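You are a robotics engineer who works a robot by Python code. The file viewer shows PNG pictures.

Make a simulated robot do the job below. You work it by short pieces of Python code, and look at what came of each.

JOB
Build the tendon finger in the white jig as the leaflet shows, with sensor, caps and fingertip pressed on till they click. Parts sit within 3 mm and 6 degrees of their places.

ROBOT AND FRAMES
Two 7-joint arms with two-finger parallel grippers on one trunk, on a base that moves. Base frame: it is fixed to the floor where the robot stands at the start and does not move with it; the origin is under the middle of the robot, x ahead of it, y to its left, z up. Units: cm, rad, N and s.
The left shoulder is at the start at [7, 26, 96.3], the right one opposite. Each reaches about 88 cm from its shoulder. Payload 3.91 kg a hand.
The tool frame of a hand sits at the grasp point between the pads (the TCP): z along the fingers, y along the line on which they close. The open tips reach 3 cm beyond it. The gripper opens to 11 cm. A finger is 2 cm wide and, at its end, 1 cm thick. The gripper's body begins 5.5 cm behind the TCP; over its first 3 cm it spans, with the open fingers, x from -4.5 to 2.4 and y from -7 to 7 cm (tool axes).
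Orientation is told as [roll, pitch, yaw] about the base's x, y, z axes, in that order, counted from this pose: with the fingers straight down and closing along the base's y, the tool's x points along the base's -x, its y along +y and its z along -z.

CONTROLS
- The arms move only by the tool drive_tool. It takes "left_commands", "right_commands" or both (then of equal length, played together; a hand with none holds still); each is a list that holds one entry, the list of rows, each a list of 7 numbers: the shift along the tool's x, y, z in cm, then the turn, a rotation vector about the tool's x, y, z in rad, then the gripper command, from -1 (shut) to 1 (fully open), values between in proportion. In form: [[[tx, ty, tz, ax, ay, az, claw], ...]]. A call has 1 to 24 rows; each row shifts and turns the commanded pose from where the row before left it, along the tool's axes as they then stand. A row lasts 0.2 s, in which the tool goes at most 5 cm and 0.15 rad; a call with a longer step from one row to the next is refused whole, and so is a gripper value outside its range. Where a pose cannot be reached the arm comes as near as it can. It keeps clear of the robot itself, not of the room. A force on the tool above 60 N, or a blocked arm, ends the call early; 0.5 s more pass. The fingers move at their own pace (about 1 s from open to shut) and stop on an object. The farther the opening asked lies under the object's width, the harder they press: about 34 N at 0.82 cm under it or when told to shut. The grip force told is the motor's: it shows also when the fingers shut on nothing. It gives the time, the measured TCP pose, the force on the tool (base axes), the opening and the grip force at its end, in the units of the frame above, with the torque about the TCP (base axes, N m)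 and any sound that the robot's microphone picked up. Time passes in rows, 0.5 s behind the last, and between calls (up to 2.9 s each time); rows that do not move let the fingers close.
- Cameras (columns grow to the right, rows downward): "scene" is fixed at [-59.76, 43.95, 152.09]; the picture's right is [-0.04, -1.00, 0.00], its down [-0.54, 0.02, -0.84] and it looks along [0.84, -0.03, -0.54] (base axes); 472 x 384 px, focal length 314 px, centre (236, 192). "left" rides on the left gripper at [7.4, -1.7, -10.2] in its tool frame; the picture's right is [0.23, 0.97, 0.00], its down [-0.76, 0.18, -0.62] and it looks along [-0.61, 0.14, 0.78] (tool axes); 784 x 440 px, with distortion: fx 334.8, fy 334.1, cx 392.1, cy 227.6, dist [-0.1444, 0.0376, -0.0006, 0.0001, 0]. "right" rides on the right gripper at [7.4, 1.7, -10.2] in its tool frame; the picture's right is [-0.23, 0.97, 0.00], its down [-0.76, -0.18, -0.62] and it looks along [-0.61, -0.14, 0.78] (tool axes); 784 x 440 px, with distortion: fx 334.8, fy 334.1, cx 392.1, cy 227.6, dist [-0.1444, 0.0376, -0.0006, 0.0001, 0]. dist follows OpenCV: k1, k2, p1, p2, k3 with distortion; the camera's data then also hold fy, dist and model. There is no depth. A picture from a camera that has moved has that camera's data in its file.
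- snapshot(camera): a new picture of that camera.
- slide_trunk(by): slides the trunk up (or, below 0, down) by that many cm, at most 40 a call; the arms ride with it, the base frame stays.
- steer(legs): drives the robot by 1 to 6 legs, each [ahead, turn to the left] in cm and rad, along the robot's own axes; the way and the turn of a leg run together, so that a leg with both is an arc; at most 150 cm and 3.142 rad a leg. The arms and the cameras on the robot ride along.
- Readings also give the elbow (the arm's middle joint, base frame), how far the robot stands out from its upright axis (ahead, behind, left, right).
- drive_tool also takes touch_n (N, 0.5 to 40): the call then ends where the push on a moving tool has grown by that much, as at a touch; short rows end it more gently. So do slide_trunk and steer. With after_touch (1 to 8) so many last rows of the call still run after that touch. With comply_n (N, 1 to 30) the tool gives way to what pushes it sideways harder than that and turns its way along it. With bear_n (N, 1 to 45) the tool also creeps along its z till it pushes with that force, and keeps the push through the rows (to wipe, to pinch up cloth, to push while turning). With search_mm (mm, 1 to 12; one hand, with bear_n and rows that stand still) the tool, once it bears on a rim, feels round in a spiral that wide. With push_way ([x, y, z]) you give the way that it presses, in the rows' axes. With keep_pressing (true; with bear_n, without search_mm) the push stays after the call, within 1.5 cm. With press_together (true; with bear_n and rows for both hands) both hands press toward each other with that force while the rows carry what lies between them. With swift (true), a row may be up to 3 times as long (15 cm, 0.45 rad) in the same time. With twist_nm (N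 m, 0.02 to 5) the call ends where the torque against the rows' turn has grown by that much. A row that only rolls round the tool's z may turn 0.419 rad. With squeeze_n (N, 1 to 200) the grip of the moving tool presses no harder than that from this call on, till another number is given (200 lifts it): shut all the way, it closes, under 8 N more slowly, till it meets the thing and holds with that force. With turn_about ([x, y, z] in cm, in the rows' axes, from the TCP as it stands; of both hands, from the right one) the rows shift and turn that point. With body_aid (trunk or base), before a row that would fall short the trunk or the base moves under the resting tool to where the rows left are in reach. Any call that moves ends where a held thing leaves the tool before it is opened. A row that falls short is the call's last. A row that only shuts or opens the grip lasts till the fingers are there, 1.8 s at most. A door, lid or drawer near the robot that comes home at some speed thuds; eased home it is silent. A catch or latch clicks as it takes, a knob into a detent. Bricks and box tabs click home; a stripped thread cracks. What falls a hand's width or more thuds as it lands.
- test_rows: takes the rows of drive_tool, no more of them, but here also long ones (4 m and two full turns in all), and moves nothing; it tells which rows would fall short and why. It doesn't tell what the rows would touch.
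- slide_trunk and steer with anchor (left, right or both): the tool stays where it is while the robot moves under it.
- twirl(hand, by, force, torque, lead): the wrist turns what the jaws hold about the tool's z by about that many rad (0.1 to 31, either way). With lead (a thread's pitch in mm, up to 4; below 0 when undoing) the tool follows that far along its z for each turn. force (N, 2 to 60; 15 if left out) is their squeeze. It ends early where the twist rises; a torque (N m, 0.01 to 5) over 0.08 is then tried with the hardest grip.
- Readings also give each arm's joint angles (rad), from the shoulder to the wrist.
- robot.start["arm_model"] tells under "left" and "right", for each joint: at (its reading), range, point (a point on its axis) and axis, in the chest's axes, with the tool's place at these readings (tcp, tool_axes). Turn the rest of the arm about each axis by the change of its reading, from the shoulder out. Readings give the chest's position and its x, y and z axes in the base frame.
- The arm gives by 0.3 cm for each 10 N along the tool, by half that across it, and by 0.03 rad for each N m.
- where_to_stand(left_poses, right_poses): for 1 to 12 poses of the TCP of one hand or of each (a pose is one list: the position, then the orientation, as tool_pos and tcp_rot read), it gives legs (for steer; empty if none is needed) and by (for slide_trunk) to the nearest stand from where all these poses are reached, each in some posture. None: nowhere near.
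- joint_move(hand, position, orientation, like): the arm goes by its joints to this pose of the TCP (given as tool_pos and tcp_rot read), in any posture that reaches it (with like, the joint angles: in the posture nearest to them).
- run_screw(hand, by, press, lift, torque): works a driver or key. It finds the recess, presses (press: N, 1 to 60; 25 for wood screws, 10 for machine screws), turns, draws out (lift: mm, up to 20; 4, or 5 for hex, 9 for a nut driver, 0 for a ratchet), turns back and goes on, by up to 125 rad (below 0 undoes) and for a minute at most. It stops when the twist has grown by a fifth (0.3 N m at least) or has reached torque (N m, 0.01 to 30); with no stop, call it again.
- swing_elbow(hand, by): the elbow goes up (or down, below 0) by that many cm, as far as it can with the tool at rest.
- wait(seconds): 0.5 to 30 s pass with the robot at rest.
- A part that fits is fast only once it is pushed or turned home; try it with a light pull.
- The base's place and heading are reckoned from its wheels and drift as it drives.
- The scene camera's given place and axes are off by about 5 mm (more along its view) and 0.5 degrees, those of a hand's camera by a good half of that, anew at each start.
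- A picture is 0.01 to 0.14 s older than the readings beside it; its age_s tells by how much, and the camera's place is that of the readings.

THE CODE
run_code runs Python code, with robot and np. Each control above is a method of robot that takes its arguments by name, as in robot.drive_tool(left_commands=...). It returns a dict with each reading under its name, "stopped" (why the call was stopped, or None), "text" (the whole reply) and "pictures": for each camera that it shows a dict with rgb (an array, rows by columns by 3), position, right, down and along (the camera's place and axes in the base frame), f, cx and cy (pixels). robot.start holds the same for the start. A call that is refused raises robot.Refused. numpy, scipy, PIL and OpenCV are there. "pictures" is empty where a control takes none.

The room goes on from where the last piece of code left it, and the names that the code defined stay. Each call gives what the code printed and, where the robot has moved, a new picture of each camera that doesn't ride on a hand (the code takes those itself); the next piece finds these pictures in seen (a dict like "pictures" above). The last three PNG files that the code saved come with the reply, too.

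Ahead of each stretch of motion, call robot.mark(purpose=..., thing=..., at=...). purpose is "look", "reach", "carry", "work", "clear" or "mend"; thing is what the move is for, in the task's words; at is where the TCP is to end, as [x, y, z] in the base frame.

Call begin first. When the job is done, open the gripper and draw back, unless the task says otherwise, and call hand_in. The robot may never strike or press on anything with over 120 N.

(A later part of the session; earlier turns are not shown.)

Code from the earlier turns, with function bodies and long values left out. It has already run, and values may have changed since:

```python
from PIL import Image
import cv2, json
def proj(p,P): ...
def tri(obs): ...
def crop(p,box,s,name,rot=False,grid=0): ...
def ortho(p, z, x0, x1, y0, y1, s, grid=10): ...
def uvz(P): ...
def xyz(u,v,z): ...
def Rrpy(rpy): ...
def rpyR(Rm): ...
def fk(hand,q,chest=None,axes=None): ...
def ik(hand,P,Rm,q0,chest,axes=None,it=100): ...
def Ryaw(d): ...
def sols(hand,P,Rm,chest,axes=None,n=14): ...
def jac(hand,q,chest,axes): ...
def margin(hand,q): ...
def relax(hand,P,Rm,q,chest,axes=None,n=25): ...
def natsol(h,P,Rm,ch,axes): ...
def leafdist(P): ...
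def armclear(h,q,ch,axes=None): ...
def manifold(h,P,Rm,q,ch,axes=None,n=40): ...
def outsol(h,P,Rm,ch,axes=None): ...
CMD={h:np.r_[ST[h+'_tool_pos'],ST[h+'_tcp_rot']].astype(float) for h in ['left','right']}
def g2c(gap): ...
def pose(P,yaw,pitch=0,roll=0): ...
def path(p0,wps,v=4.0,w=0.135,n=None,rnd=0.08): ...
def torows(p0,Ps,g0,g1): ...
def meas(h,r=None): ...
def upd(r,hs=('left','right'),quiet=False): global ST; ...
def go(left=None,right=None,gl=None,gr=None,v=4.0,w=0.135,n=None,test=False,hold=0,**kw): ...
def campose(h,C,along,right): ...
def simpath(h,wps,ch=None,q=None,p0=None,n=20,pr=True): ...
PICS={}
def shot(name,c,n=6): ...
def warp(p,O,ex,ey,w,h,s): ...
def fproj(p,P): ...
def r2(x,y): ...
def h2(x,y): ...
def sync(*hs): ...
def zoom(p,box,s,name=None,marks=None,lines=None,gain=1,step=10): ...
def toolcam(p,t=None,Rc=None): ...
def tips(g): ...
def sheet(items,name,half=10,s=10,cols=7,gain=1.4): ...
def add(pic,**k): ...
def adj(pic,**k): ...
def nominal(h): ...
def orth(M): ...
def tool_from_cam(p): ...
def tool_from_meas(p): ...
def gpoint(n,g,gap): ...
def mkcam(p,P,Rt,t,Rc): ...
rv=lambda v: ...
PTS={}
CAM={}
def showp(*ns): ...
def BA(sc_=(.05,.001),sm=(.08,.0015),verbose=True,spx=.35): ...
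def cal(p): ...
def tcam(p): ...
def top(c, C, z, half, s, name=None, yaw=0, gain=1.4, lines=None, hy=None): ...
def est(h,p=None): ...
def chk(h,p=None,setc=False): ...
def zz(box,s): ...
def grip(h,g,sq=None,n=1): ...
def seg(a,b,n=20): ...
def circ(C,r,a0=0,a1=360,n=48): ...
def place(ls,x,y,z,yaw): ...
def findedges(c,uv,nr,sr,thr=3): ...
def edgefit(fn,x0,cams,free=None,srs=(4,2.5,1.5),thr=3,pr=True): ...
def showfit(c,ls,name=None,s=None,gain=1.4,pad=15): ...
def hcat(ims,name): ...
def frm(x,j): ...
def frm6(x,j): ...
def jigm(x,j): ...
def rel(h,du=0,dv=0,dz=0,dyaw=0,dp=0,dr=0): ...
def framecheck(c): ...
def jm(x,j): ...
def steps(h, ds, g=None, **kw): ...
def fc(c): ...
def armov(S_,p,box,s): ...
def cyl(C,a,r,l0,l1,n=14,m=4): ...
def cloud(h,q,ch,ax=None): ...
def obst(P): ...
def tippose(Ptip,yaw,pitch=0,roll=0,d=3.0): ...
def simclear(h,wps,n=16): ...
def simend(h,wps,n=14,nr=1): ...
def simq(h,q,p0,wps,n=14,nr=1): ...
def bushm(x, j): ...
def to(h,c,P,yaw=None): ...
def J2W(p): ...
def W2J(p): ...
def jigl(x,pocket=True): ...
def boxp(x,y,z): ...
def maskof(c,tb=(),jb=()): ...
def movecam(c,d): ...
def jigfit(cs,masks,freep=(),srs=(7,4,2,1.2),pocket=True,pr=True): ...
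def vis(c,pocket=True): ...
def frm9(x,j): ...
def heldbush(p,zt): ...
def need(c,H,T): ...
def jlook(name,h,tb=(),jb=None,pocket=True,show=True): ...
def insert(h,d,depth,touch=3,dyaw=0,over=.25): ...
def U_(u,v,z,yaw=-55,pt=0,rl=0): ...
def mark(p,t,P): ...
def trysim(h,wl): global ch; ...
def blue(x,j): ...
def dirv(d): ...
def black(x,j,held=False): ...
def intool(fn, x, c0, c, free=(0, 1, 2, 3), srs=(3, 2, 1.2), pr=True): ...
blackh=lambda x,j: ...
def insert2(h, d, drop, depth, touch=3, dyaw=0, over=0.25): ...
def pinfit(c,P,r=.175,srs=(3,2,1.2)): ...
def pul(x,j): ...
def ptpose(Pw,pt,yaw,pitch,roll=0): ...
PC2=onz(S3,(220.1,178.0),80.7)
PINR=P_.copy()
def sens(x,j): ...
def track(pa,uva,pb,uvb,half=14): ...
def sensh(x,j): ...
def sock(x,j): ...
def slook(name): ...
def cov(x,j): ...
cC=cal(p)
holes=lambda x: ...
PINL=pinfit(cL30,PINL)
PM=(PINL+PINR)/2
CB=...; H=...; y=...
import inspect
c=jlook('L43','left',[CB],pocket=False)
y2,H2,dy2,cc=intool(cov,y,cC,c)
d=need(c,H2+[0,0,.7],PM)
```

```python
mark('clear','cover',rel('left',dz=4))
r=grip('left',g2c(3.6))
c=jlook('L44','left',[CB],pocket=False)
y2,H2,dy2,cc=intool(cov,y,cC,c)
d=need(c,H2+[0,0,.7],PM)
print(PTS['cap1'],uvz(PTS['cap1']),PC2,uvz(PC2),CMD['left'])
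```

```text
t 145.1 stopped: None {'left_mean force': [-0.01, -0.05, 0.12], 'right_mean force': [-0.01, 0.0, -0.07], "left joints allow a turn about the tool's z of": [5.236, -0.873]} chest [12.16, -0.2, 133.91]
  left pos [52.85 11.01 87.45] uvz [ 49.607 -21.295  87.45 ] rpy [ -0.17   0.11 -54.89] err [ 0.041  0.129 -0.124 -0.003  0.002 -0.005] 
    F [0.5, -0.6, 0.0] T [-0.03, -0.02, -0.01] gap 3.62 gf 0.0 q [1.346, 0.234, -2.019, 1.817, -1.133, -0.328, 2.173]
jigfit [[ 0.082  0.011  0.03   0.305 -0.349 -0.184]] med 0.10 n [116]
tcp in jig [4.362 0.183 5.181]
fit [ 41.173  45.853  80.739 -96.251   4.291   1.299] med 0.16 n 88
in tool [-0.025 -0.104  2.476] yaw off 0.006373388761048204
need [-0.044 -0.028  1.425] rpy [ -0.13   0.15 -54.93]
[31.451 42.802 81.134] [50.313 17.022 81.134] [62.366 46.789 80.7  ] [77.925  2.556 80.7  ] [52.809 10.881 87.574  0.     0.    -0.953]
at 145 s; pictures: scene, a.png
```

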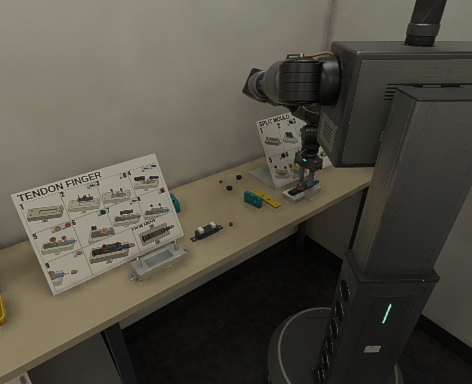

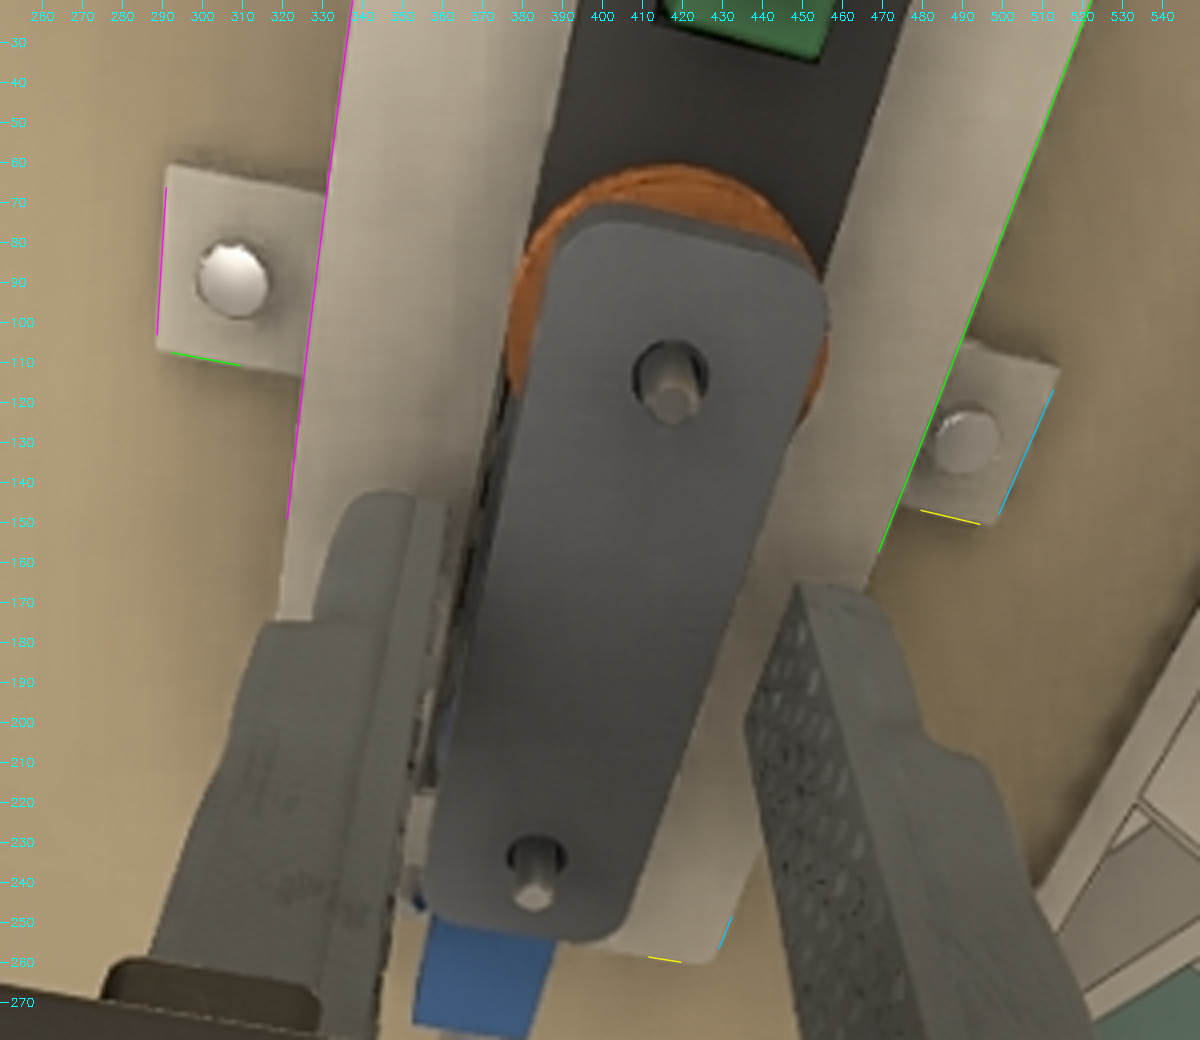

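```python
ls=[]
for P in (PINL,PINR):
    ls+= [fproj(c,circ(P,.2)),fproj(c,circ(P-[0,0,.73],.38))]
a=zoom(c,(400,95,440,135),14,None,lines=ls,gain=1.5);b=zoom(c,(363,218,403,258),14,None,lines=ls,gain=1.5)
Image.fromarray(np.hstack([a,b])).save('a.png')
print(list(PICS.keys()))
import os;print([f for f in os.listdir('.') if f.endswith('png')],os.getcwd())
```

```text
['L0', 'R0', 'S0', 'L1', 'S1', 'L2', 'R2', 'R3', 'R4', 'R5', 'R6', 'R7', '_tmp', 'R8', 'R9', 'S2', 'L3', 'R10', 'L4', 'L5', 'L6', 'L7', 'L8', 'L9', 'L10', 'L11', 'L12', 'L13', 'L14', 'L15', 'R11', 'L16', 'R12', 'L17', 'L18', 'L19', 'R13', 'L20', 'R14', 'R15', 'R16', 'L21', 'R17', 'L22', 'L23', 'L24', 'S3', 'L25', 'L26', 'L27', 'L28', 'L29', 'L30', 'L31', 'L32', 'L33', 'L34', 'L35', 'L36', 'L37', 'L38', 'L39', 'L40', 'L41', 'L42', 'L43', 'L44']
['a.png', 'c.png', 'scene.png', 'left.png', 'b.png', 'right.png'] /workdir/runs/start0
at 145 s; pictures: a.png
```

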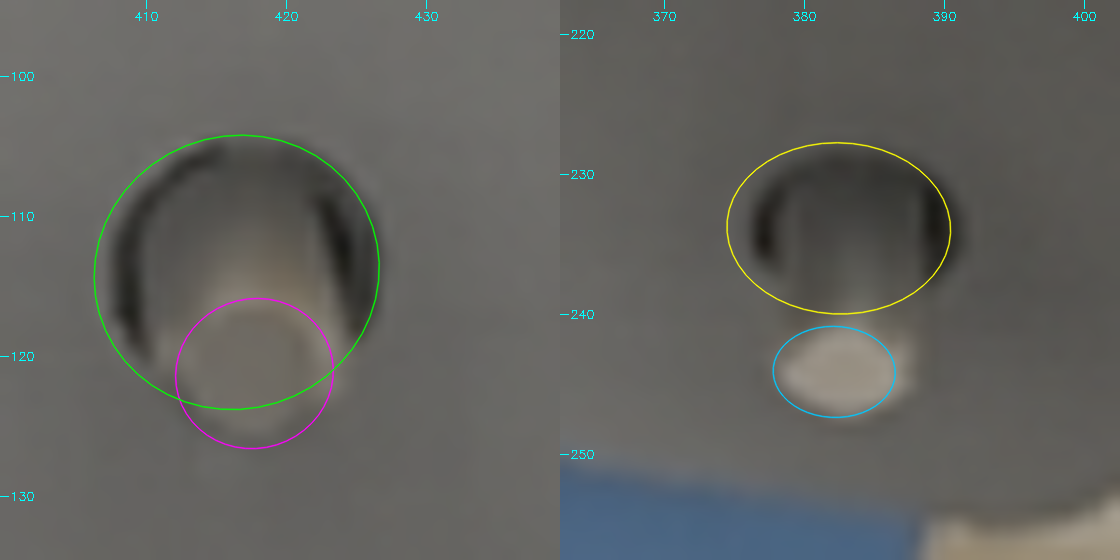

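```python
ims=[cv2.resize(np.asarray(PICS[k]['rgb']).astype(np.uint8),None,fx=.5,fy=.5,interpolation=cv2.INTER_AREA) for k in ['L0','L1','L2','L3','L4','L5','R17','R16','R15']]
Image.fromarray(np.vstack([np.hstack(ims[i:i+3]) for i in (0,3,6)])).save('a.png')
```

```text
at 145 s; pictures: a.png
```

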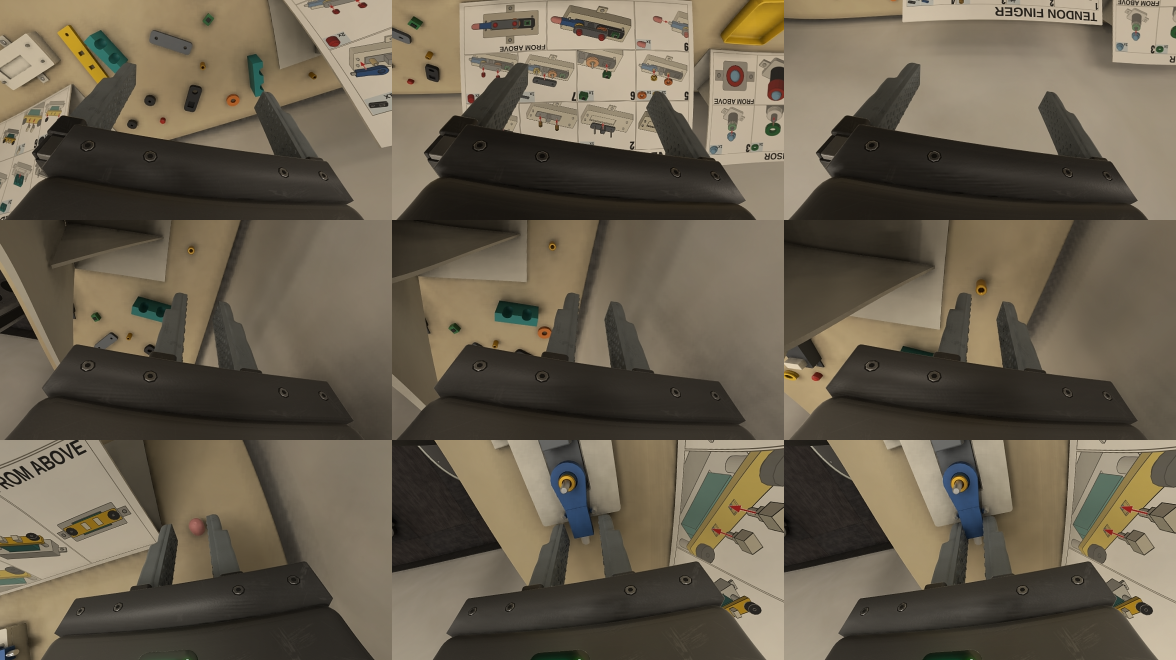

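```python
im=np.asarray(PICS['L1']['rgb']).astype(np.uint8)[0:200,130:610][::-1,::-1]
Image.fromarray(cv2.resize(im[:,240:],None,fx=5,fy=5,interpolation=cv2.INTER_CUBIC)).save('a.png')
Image.fromarray(cv2.resize(im[90:,:310],None,fx=4.5,fy=4.5,interpolation=cv2.INTER_CUBIC)).save('b.png')
```

```text
at 145 s; pictures: a.png, b.png
```

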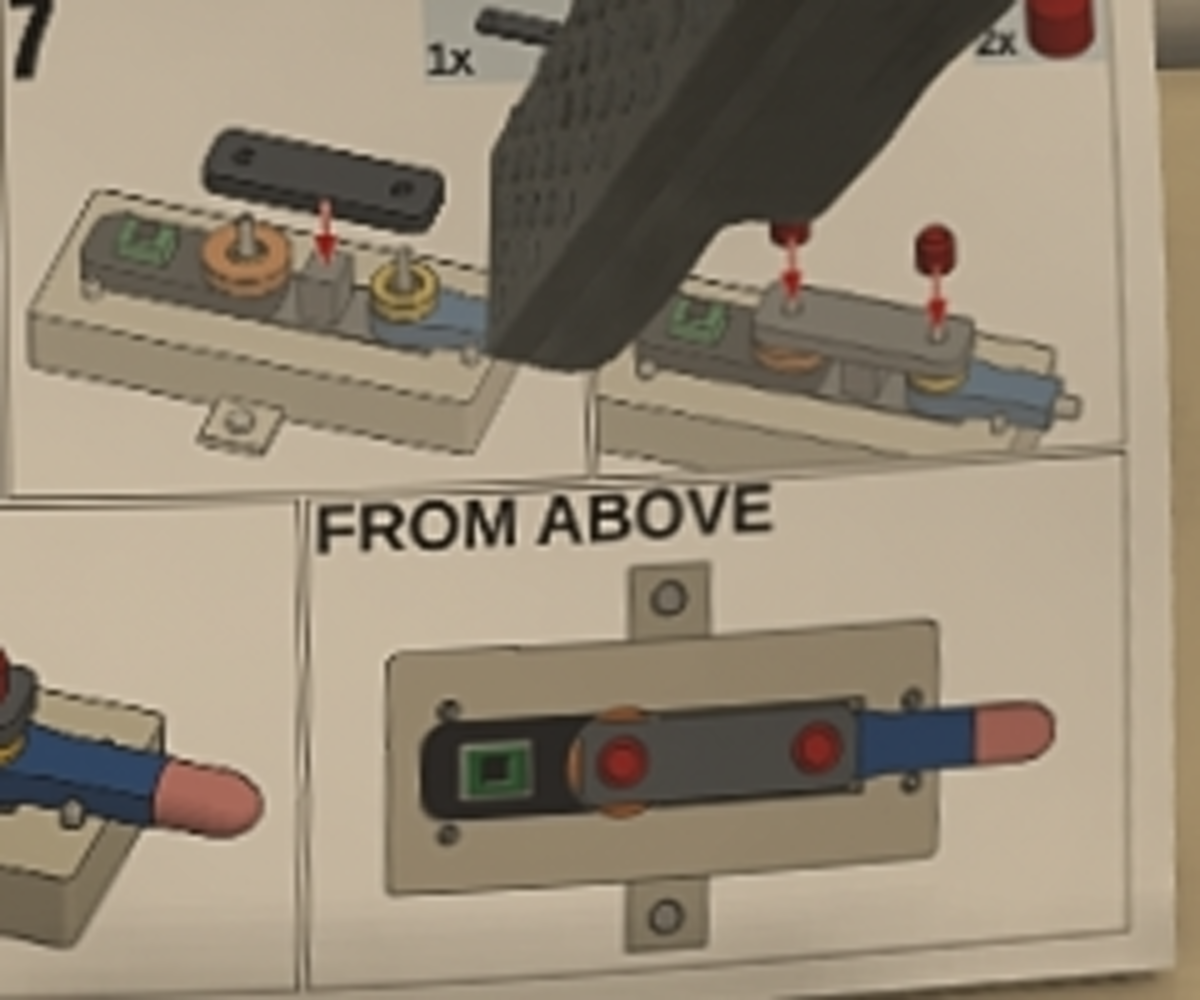

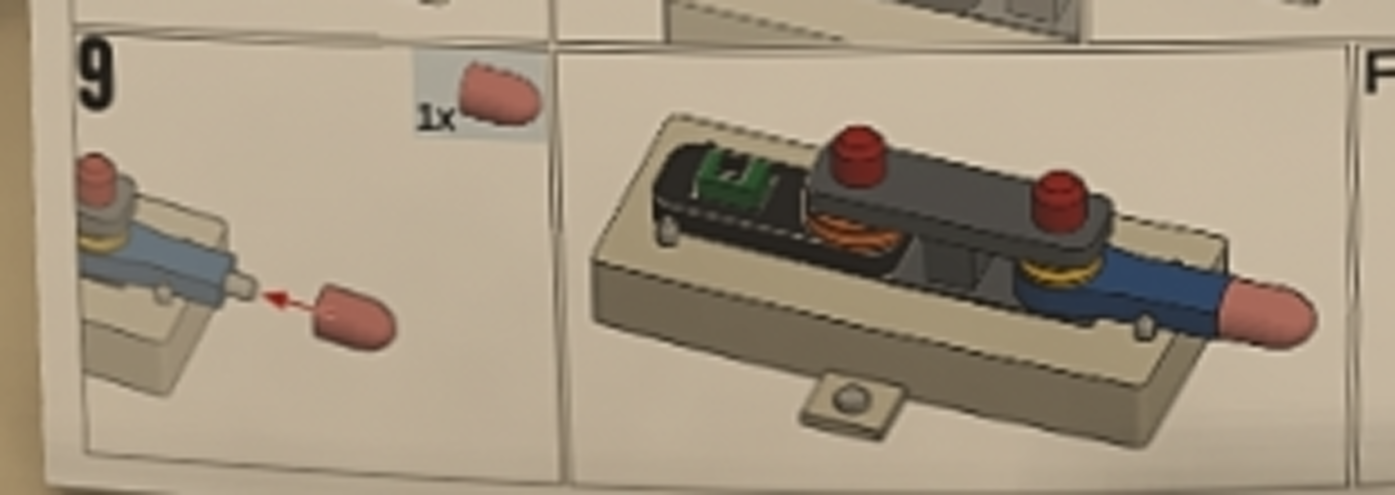

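```python
C1=PTS['cap1'].copy();u1=uvz(C1)
wl=[rel('left',dz=4.5),U_(51,-8,92.5),U_(50.8,6,90),U_(u1[0],u1[1],85.6)]
print(trysim('left',wl))
print(trysim('left',wl+[U_(u1[0],u1[1],83.2)]))
# earlier views of cap1
it=[]
for k,p in PICS.items():
    if k[0]=='L':
        cc_=CAM[k] if k in CAM else cal(p)
        for nm,P in (('c1',C1-[0,0,.5]),('c2',PC2)):
            uv=fproj(cc_,[P])[0]
            dd=np.linalg.norm(P-cc_['P'])
            if 20<uv[0]<760 and 15<uv[1]<260 and dd<20: it.append((k+nm,p,uv))
sheet(it,'a.png',half=24,s=5,cols=5)
```

```text
[ 0.89  1.37 -1.95  2.24 -0.68 -0.68  1.17] (0.0, array([11.2,  7.4, 18.6, 16.6]), 0.12)
13 rows; every row is in reach
True
[ 0.79  1.33 -1.91  2.17 -0.61 -0.68  1.11] (0.0, array([10.3,  7.4, 18.7, 16.6]), 0.12)
13 rows; every row is in reach
True
at 145 s; pictures: scene, a.png
```

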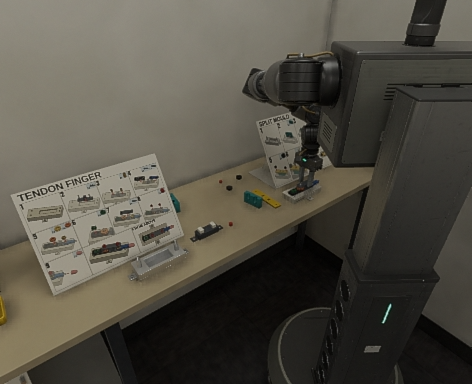

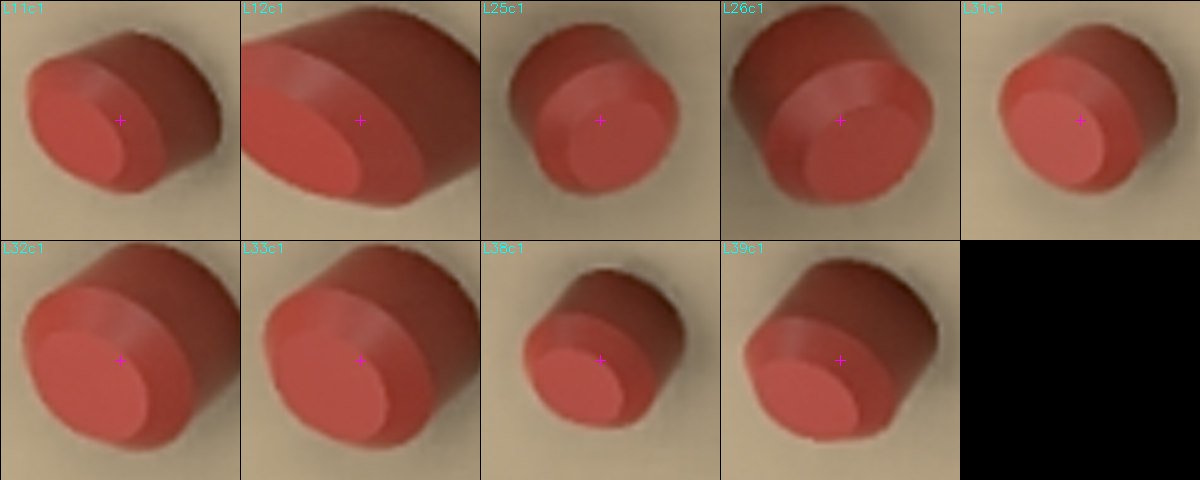

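```python
mark('reach','red cap',np.r_[C1[:2],83.2])
r=go(left=wl,gl=g2c(3.2))
p=shot('L45','left',4);c=cal(p)
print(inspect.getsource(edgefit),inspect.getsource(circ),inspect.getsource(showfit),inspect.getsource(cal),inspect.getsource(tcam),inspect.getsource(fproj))
print(c.keys())
zoom(c,(300,20,520,240),5,'a.png',marks=fproj(c,[C1]))
```

```text
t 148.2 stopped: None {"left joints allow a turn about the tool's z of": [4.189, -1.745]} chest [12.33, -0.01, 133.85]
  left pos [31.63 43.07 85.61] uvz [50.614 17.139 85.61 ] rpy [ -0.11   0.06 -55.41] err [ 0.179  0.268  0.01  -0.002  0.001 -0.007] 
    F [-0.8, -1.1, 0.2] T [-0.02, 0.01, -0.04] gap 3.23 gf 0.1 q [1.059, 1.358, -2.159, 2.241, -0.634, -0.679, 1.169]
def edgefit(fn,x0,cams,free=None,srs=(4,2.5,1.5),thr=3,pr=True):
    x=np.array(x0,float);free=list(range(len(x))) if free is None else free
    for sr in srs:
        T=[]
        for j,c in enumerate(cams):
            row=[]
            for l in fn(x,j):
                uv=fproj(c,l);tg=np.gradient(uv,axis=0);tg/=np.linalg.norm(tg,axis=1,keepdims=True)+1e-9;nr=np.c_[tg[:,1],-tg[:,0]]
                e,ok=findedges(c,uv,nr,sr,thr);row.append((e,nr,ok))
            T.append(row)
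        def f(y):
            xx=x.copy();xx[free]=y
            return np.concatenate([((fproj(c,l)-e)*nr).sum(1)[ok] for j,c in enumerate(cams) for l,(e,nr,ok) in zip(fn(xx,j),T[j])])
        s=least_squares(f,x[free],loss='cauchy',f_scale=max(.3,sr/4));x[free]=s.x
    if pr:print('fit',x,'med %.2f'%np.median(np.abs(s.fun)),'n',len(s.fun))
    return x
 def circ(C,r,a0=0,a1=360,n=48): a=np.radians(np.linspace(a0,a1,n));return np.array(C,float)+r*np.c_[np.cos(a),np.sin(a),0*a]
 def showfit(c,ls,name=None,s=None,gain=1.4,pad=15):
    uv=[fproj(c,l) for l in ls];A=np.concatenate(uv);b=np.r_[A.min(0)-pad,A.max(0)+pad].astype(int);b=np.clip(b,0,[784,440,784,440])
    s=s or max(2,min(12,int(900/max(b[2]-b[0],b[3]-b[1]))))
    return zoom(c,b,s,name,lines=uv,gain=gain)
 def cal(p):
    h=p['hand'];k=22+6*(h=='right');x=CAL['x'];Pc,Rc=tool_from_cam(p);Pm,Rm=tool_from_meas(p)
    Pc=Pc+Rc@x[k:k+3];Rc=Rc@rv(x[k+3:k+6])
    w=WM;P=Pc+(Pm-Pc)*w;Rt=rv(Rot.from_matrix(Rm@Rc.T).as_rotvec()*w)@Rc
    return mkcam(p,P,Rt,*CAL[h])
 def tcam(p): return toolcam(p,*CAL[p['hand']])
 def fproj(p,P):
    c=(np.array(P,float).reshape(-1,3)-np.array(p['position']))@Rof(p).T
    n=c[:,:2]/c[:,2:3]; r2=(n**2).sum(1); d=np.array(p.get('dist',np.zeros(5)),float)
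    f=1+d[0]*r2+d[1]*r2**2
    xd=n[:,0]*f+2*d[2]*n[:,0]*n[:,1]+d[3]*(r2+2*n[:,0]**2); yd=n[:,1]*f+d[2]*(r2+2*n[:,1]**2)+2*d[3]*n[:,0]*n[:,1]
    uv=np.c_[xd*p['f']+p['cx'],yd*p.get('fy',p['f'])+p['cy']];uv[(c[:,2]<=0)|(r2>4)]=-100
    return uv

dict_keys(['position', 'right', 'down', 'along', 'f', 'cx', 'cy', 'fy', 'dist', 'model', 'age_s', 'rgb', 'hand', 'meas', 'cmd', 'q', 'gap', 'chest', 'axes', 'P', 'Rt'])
at 148 s; pictures: scene, a.png
```

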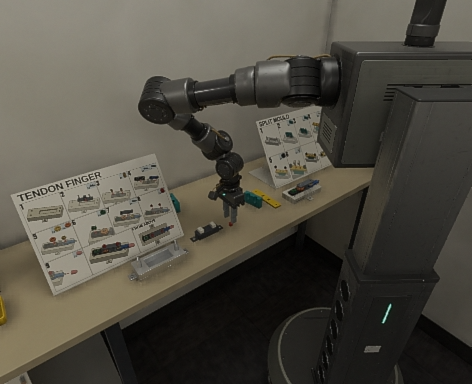

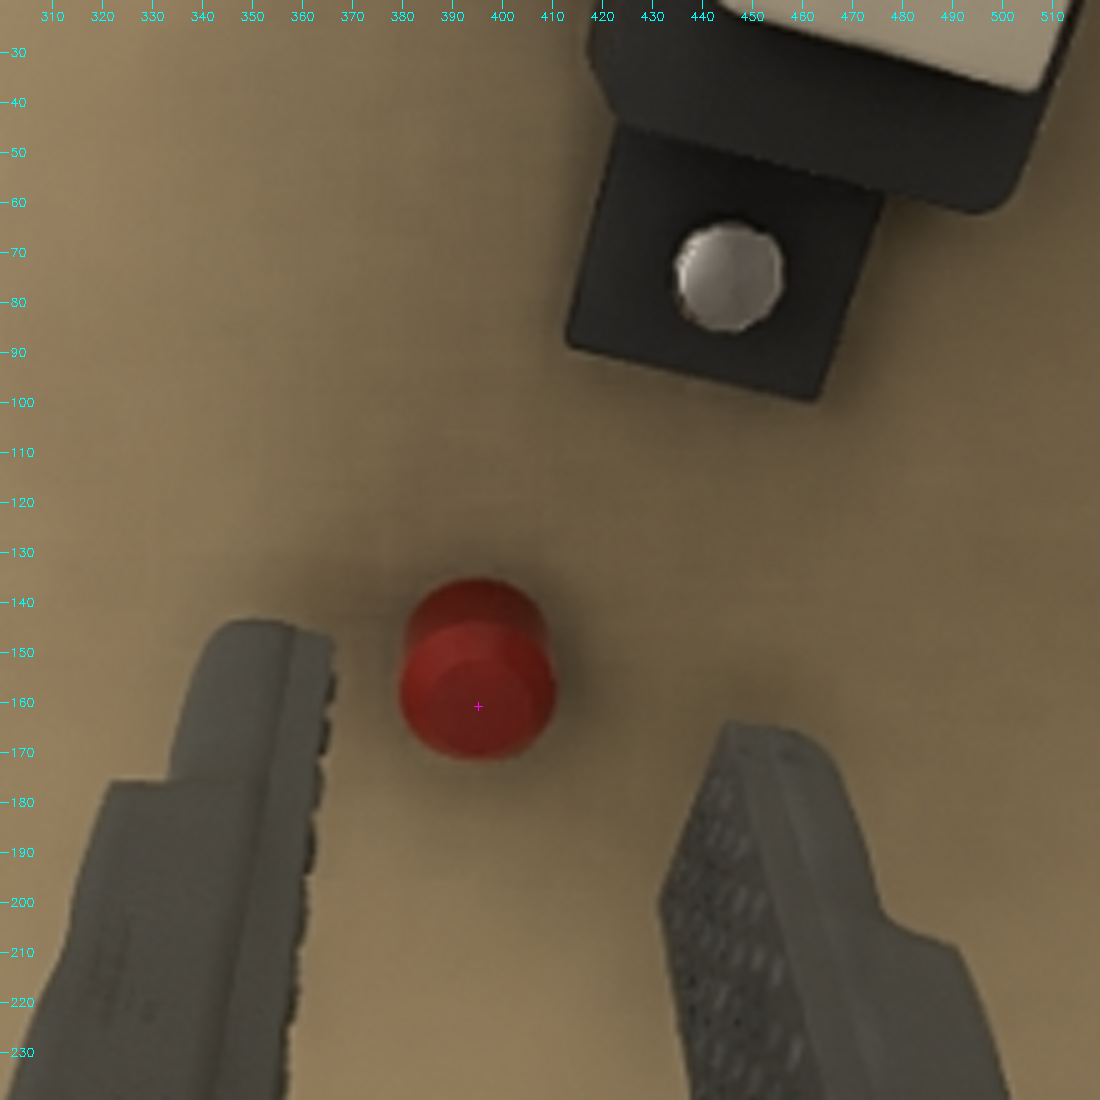

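```python
def capm(cam,held=False):
    def fn(x,j):
        C=x[:3];R,hb,rt,ht=x[3:7];dv=np.array(cam['position'])-C;a=np.degrees(np.arctan2(dv[1],dv[0]))
        if held: return [circ(C,R,a-50,a+65,24),circ(C+[0,0,hb],R,a-50,a+65,24),circ(C+[0,0,ht],rt,a-90,a+200,36)]
        return [circ(C,R,a-75,a+75,24),circ(C+[0,0,hb],R,a-130,a+130,36),circ(C+[0,0,ht],rt,n=36)]
    return fn
ims=[]
for k in ['L11','L25','L26','L31','L32','L38','L39','L45']:
    cc_=CAM[k] if k in CAM else cal(PICS[k])
    x=edgefit(capm(cc_),[C1[0],C1[1],80,.73,.9,.5,1.14],[cc_],free=[0,1,3,4,5,6],srs=(3,2,1.2),thr=2)
    ims.append(cv2.resize(showfit(cc_,capm(cc_)(x,0),pad=5),(280,280)))
Image.fromarray(np.vstack([np.hstack(ims[:4]),np.hstack(ims[4:])])).save('a.png')
print(c['P'],uvz(x[:3]-c['P']))
```

```text
fit [31.426 42.832 80.     0.742  0.992  0.498  1.299] med 0.11 n 96
fit [31.38  42.797 80.     0.749  0.97   0.505  1.304] med 0.10 n 93
fit [31.361 42.795 80.     0.742  0.98   0.495  1.299] med 0.09 n 94
fit [31.399 42.878 80.     0.747  0.977  0.502  1.299] med 0.10 n 96
fit [31.417 42.92  80.     0.743  0.98   0.494  1.285] med 0.08 n 96
fit [31.468 42.859 80.     0.74   0.977  0.498  1.289] med 0.10 n 96
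fit [31.423 42.82  80.     0.741  0.986  0.498  1.295] med 0.09 n 95
fit [31.408 42.839 80.     0.744  0.985  0.523  1.371] med 0.15 n 94
[31.534 43.043 85.626] [-0.22  -0.095 -5.626]
at 148 s; pictures: a.png
```

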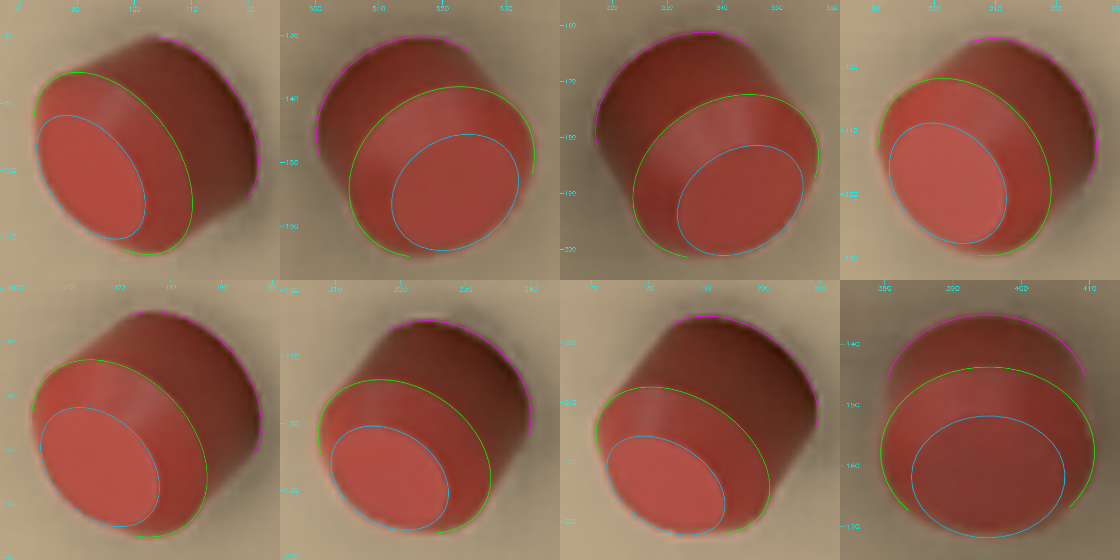

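```python
CS=[.745,.98,.5,1.3]
x=edgefit(capm(c),np.r_[x[:3],CS],[c],free=[0,1],srs=(2,1.2),thr=2)
P=to('left',c,[x[0],x[1],83.17],-55)
Pm=P.copy();Pm[2]+=1.2
r=go(left=[Pm,P],n=5)
p=shot('L46','left',4);c=cal(p)
x=edgefit(capm(c),x,[c],free=[0,1],srs=(4,2,1.2),thr=2)
print('cap in tool',c['Rt'].T@(x[:3]-c['P']))
showfit(c,capm(c)(x,0),'a.png',pad=45);
```

```text
fit [31.412 42.84  80.     0.745  0.98   0.5    1.3  ] med 0.11 n 93
t 149.5 stopped: None {"left joints allow a turn about the tool's z of": [4.189, -1.745]} chest [12.34, 0.0, 133.85]
  left pos [31.52 42.77 83.19] uvz [50.352 16.956 83.19 ] rpy [ -0.11  -0.06 -54.83] err [ 0.191  0.171  0.046 -0.002 -0.001 -0.004] 
    F [-0.3, 1.1, -1.4] T [-0.04, -0.01, -0.01] gap 3.23 gf 0.1 q [0.99, 1.302, -2.164, 2.175, -0.541, -0.686, 1.14]
fit [31.414 42.935 80.     0.745  0.98   0.5    1.3  ] med 0.12 n 95
cap in tool [0.245 0.025 3.116]
at 149 s; pictures: scene, a.png
```

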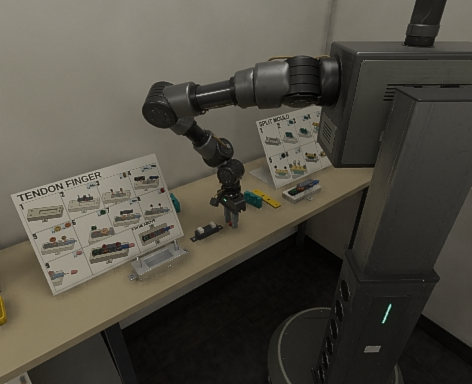

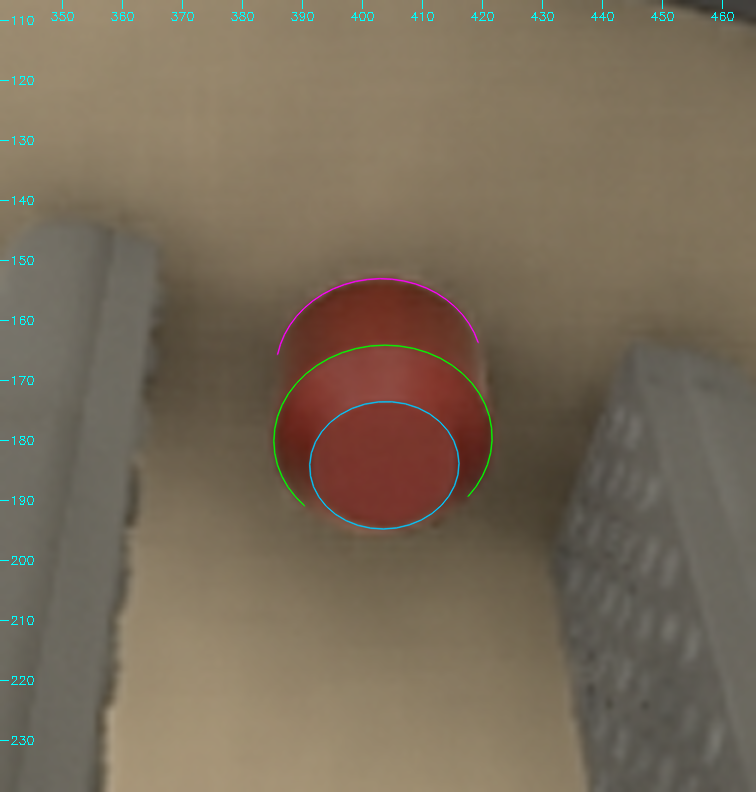

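```python
r=grip('left',-1,200)
p=shot('L47','left',4);cK=cal(p)
xk=edgefit(capm(cK,1),x,[cK],free=[0,1],srs=(4,2,1.2),thr=2)
print('cap in tool',cK['Rt'].T@(xk[:3]-cK['P']))
x3=edgefit(capm(cK,1),xk,[cK],free=[0,1,2],srs=(2,1.2),thr=2)
print('cap in tool',cK['Rt'].T@(x3[:3]-cK['P']))
showfit(cK,capm(cK,1)(xk,0),'a.png',pad=45);
```

```text
t 150.0 stopped: None {'left_mean force': [-0.16, -0.31, 0.45], 'right_mean force': [-0.04, -0.1, 0.24], "left joints allow a turn about the tool's z of": [4.189, -1.745]} chest [12.33, 0.0, 133.85]
  left pos [31.54 42.78 83.17] uvz [50.374 16.953 83.17 ] rpy [ -0.11  -0.06 -54.83] err [ 0.211  0.181  0.026 -0.002 -0.001 -0.004] 
    F [-0.7, 0.7, 0.5] T [0.03, -0.03, -0.01] gap 1.43 gf 34.1 q [0.99, 1.302, -2.164, 2.175, -0.541, -0.686, 1.14]
fit [31.414 42.901 80.     0.745  0.98   0.5    1.3  ] med 0.14 n 84
cap in tool [ 0.218 -0.012  3.096]
fit [31.43  42.887 79.961  0.745  0.98   0.5    1.3  ] med 0.14 n 84
cap in tool [ 0.197 -0.007  3.135]
at 150 s; pictures: scene, a.png
```

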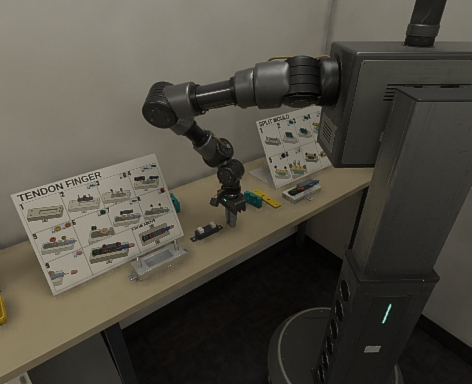

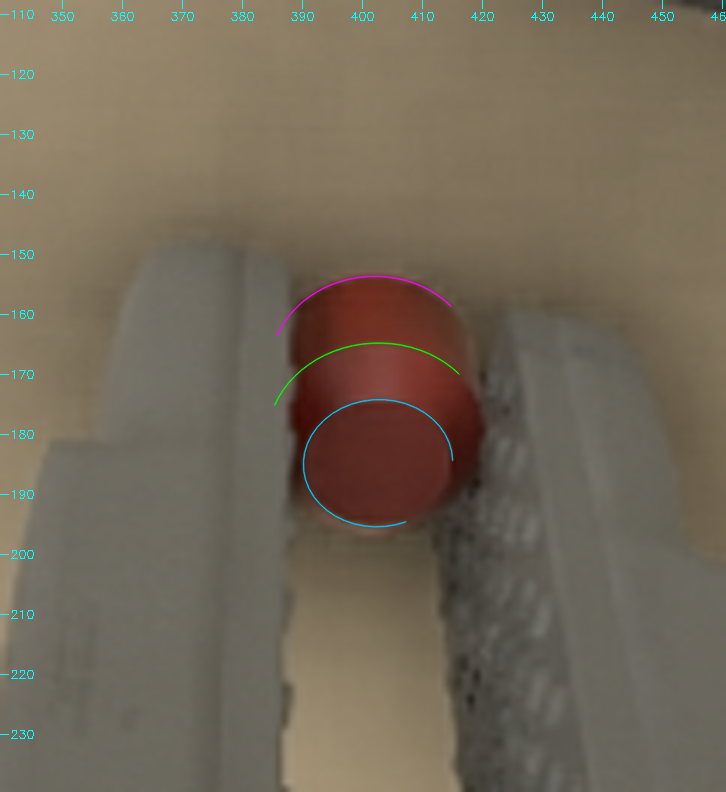

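```python
HK=np.array([.205,-.01,3.12])
Pk=ptpose(PINR+[0,0,.7],HK,-55,0)
Pu=Pk.copy();Pu[2]=92.3
wl=[rel('left',dz=4),U_(50.8,6,90),U_(51,-8,93),Pu,Pk]
if trysim('left',wl):
    mark('carry','red cap',ptpose(PINR-[0,0,.73],HK,-55,0))
    r=go(left=wl)
    KB=boxp((-.8,1.2),(-1,1),(1.5,3.2))
    c=jlook('L48','left',[KB],pocket=False)
    d=need(c,HK,PINR)
```

```text
[ 1.45  0.14 -2.09  1.78 -1.06 -0.22  2.23] (0.0, array([10.9,  8. , 18.9, 16.4]), 0.13)
14 rows; every row is in reach
t 153.3 stopped: None {"left joints allow a turn about the tool's z of": [5.411, -0.873]} chest [12.3, -0.08, 134.06]
  left pos [54.64  8.22 89.35] uvz [ 49.473 -24.607  89.35 ] rpy [ -0.06   0.06 -55.41] err [ 0.005 -0.028 -0.23  -0.001  0.001 -0.007] 
    F [0.3, 0.3, 0.2] T [0.01, -0.01, -0.01] gap 1.42 gf 33.8 q [1.374, 0.173, -1.977, 1.752, -1.169, -0.265, 2.169]
jigfit [[ 0.074  0.057 -0.031  0.196 -0.186 -0.947]] med 0.10 n [120]
tcp in jig [7.592 0.086 7.008]
need [-0.073 -0.013 -0.458] rpy [ -0.1    0.06 -55.45]
at 153 s; pictures: scene, a.png
```

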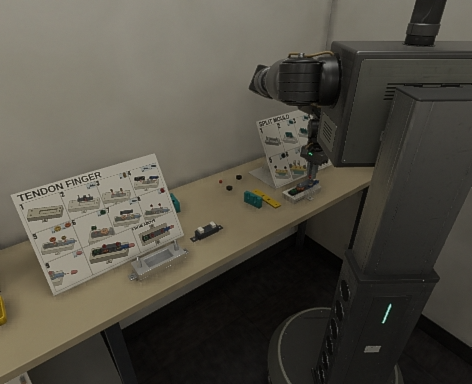

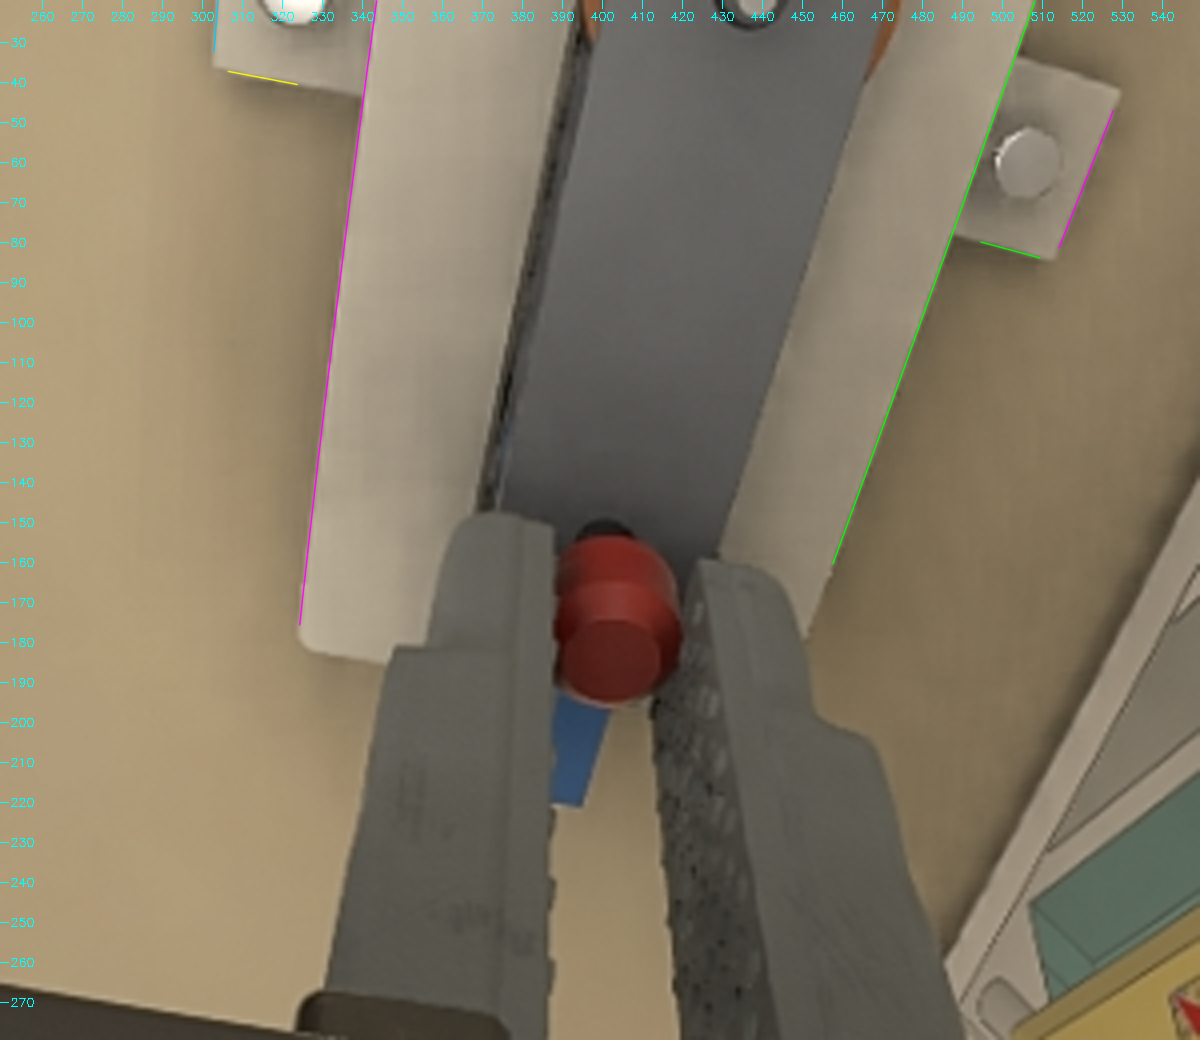

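```python
def capin(c):
    cc=dict(cK);cc['rgb']=c['rgb'];yk=edgefit(capm(cK,1),xk,[cc],free=[0,1],srs=(3,2,1.2),thr=2,pr=False)
    y3=edgefit(capm(cK,1),yk,[cc],free=[0,1,2],srs=(2,1.2),thr=2,pr=False)
    print('cap in tool',cK['Rt'].T@(yk[:3]-cK['P']),cK['Rt'].T@(y3[:3]-cK['P']));return cc
cc=capin(c)
pl=pinfit(c,PINL)
hR=edgefit(lambda x,j:[circ(x,.375,125-55,125+45,20)],PINR-[0,0,.73],[c],free=[0,1],srs=(2,1.2));print('holeR',W2J(hR))
ls=[]
for P in (PINL,PINR):
    ls+= [fproj(c,circ(P,.175)),fproj(c,circ(P-[0,0,.73],.375))]
a=zoom(c,(418,0,458,40),14,None,lines=ls,gain=1.5);b=zoom(c,(381,135,421,175),14,None,lines=ls,gain=1.8)
Image.fromarray(np.hstack([a,b])).save('a.png')
```

```text
cap in tool [ 0.214 -0.015  3.096] [ 0.207 -0.013  3.11 ]
fit [51.063 13.322 85.76 ] med 0.13 n 24
pin [1.396 0.048 3.43 ]
fit [54.55   8.444 85.03 ] med 0.07 n 20
holeR [7.392 0.054 2.7  ]
at 153 s; pictures: a.png
```

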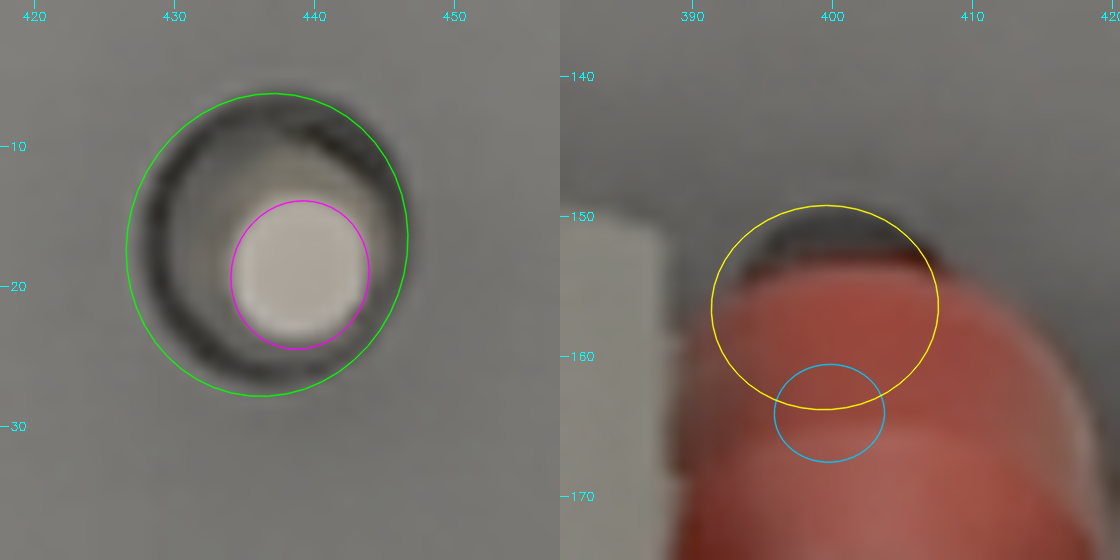

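```python
PINR=J2W([7.395,.035,3.43]);PINL=J2W([1.398,.048,3.43])
d=need(c,HK,PINR)
mark('work','red cap',ptpose(PINR-[0,0,.73],HK,-55,0))
r=insert('left',d*np.array([.7,0,1]),.73,touch=5)
c=jlook('L49','left',[KB],pocket=False);cc=capin(c);d=need(c,HK,PINR)
```

```text
need [-0.038 -0.012 -0.458] rpy [ -0.1    0.06 -55.45]
10 rows
t 156.0 stopped: stopped in row 10 (left hand): the force on the tool changed by as much as was asked; the commanded pose now lies on the row's line, as far along as the tool got {"left joints allow a turn about the tool's z of": [5.411, -0.873], 'stopped in row 10 (left hand)': "the force on the tool changed by as much as was asked; the commanded pose now lies on the row's line, as far along as the tool got"} chest [12.29, -0.09, 134.04]
  left pos [54.6   8.23 88.4 ] uvz [ 49.446 -24.576  88.4  ] rpy [ -0.06   0.06 -55.41] err [-0.013 -0.002  0.258 -0.001  0.001 -0.007] 
    F [0.8, 0.2, 0.9] T [-0.01, -0.05, 0.01] gap 1.42 gf 34.3 q [1.354, 0.169, -1.983, 1.73, -1.159, -0.279, 2.15]
jigfit [[ 0.078 -0.031 -0.044  0.009 -0.146 -0.098]] med 0.10 n [121]
tcp in jig [7.597 0.04  6.012]
cap in tool [ 0.212 -0.015  3.096] [ 0.181 -0.006  3.155]
need [ 0.004 -0.008  0.538] rpy [ -0.04   0.09 -55.41]
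at 156 s; pictures: scene, a.png
```

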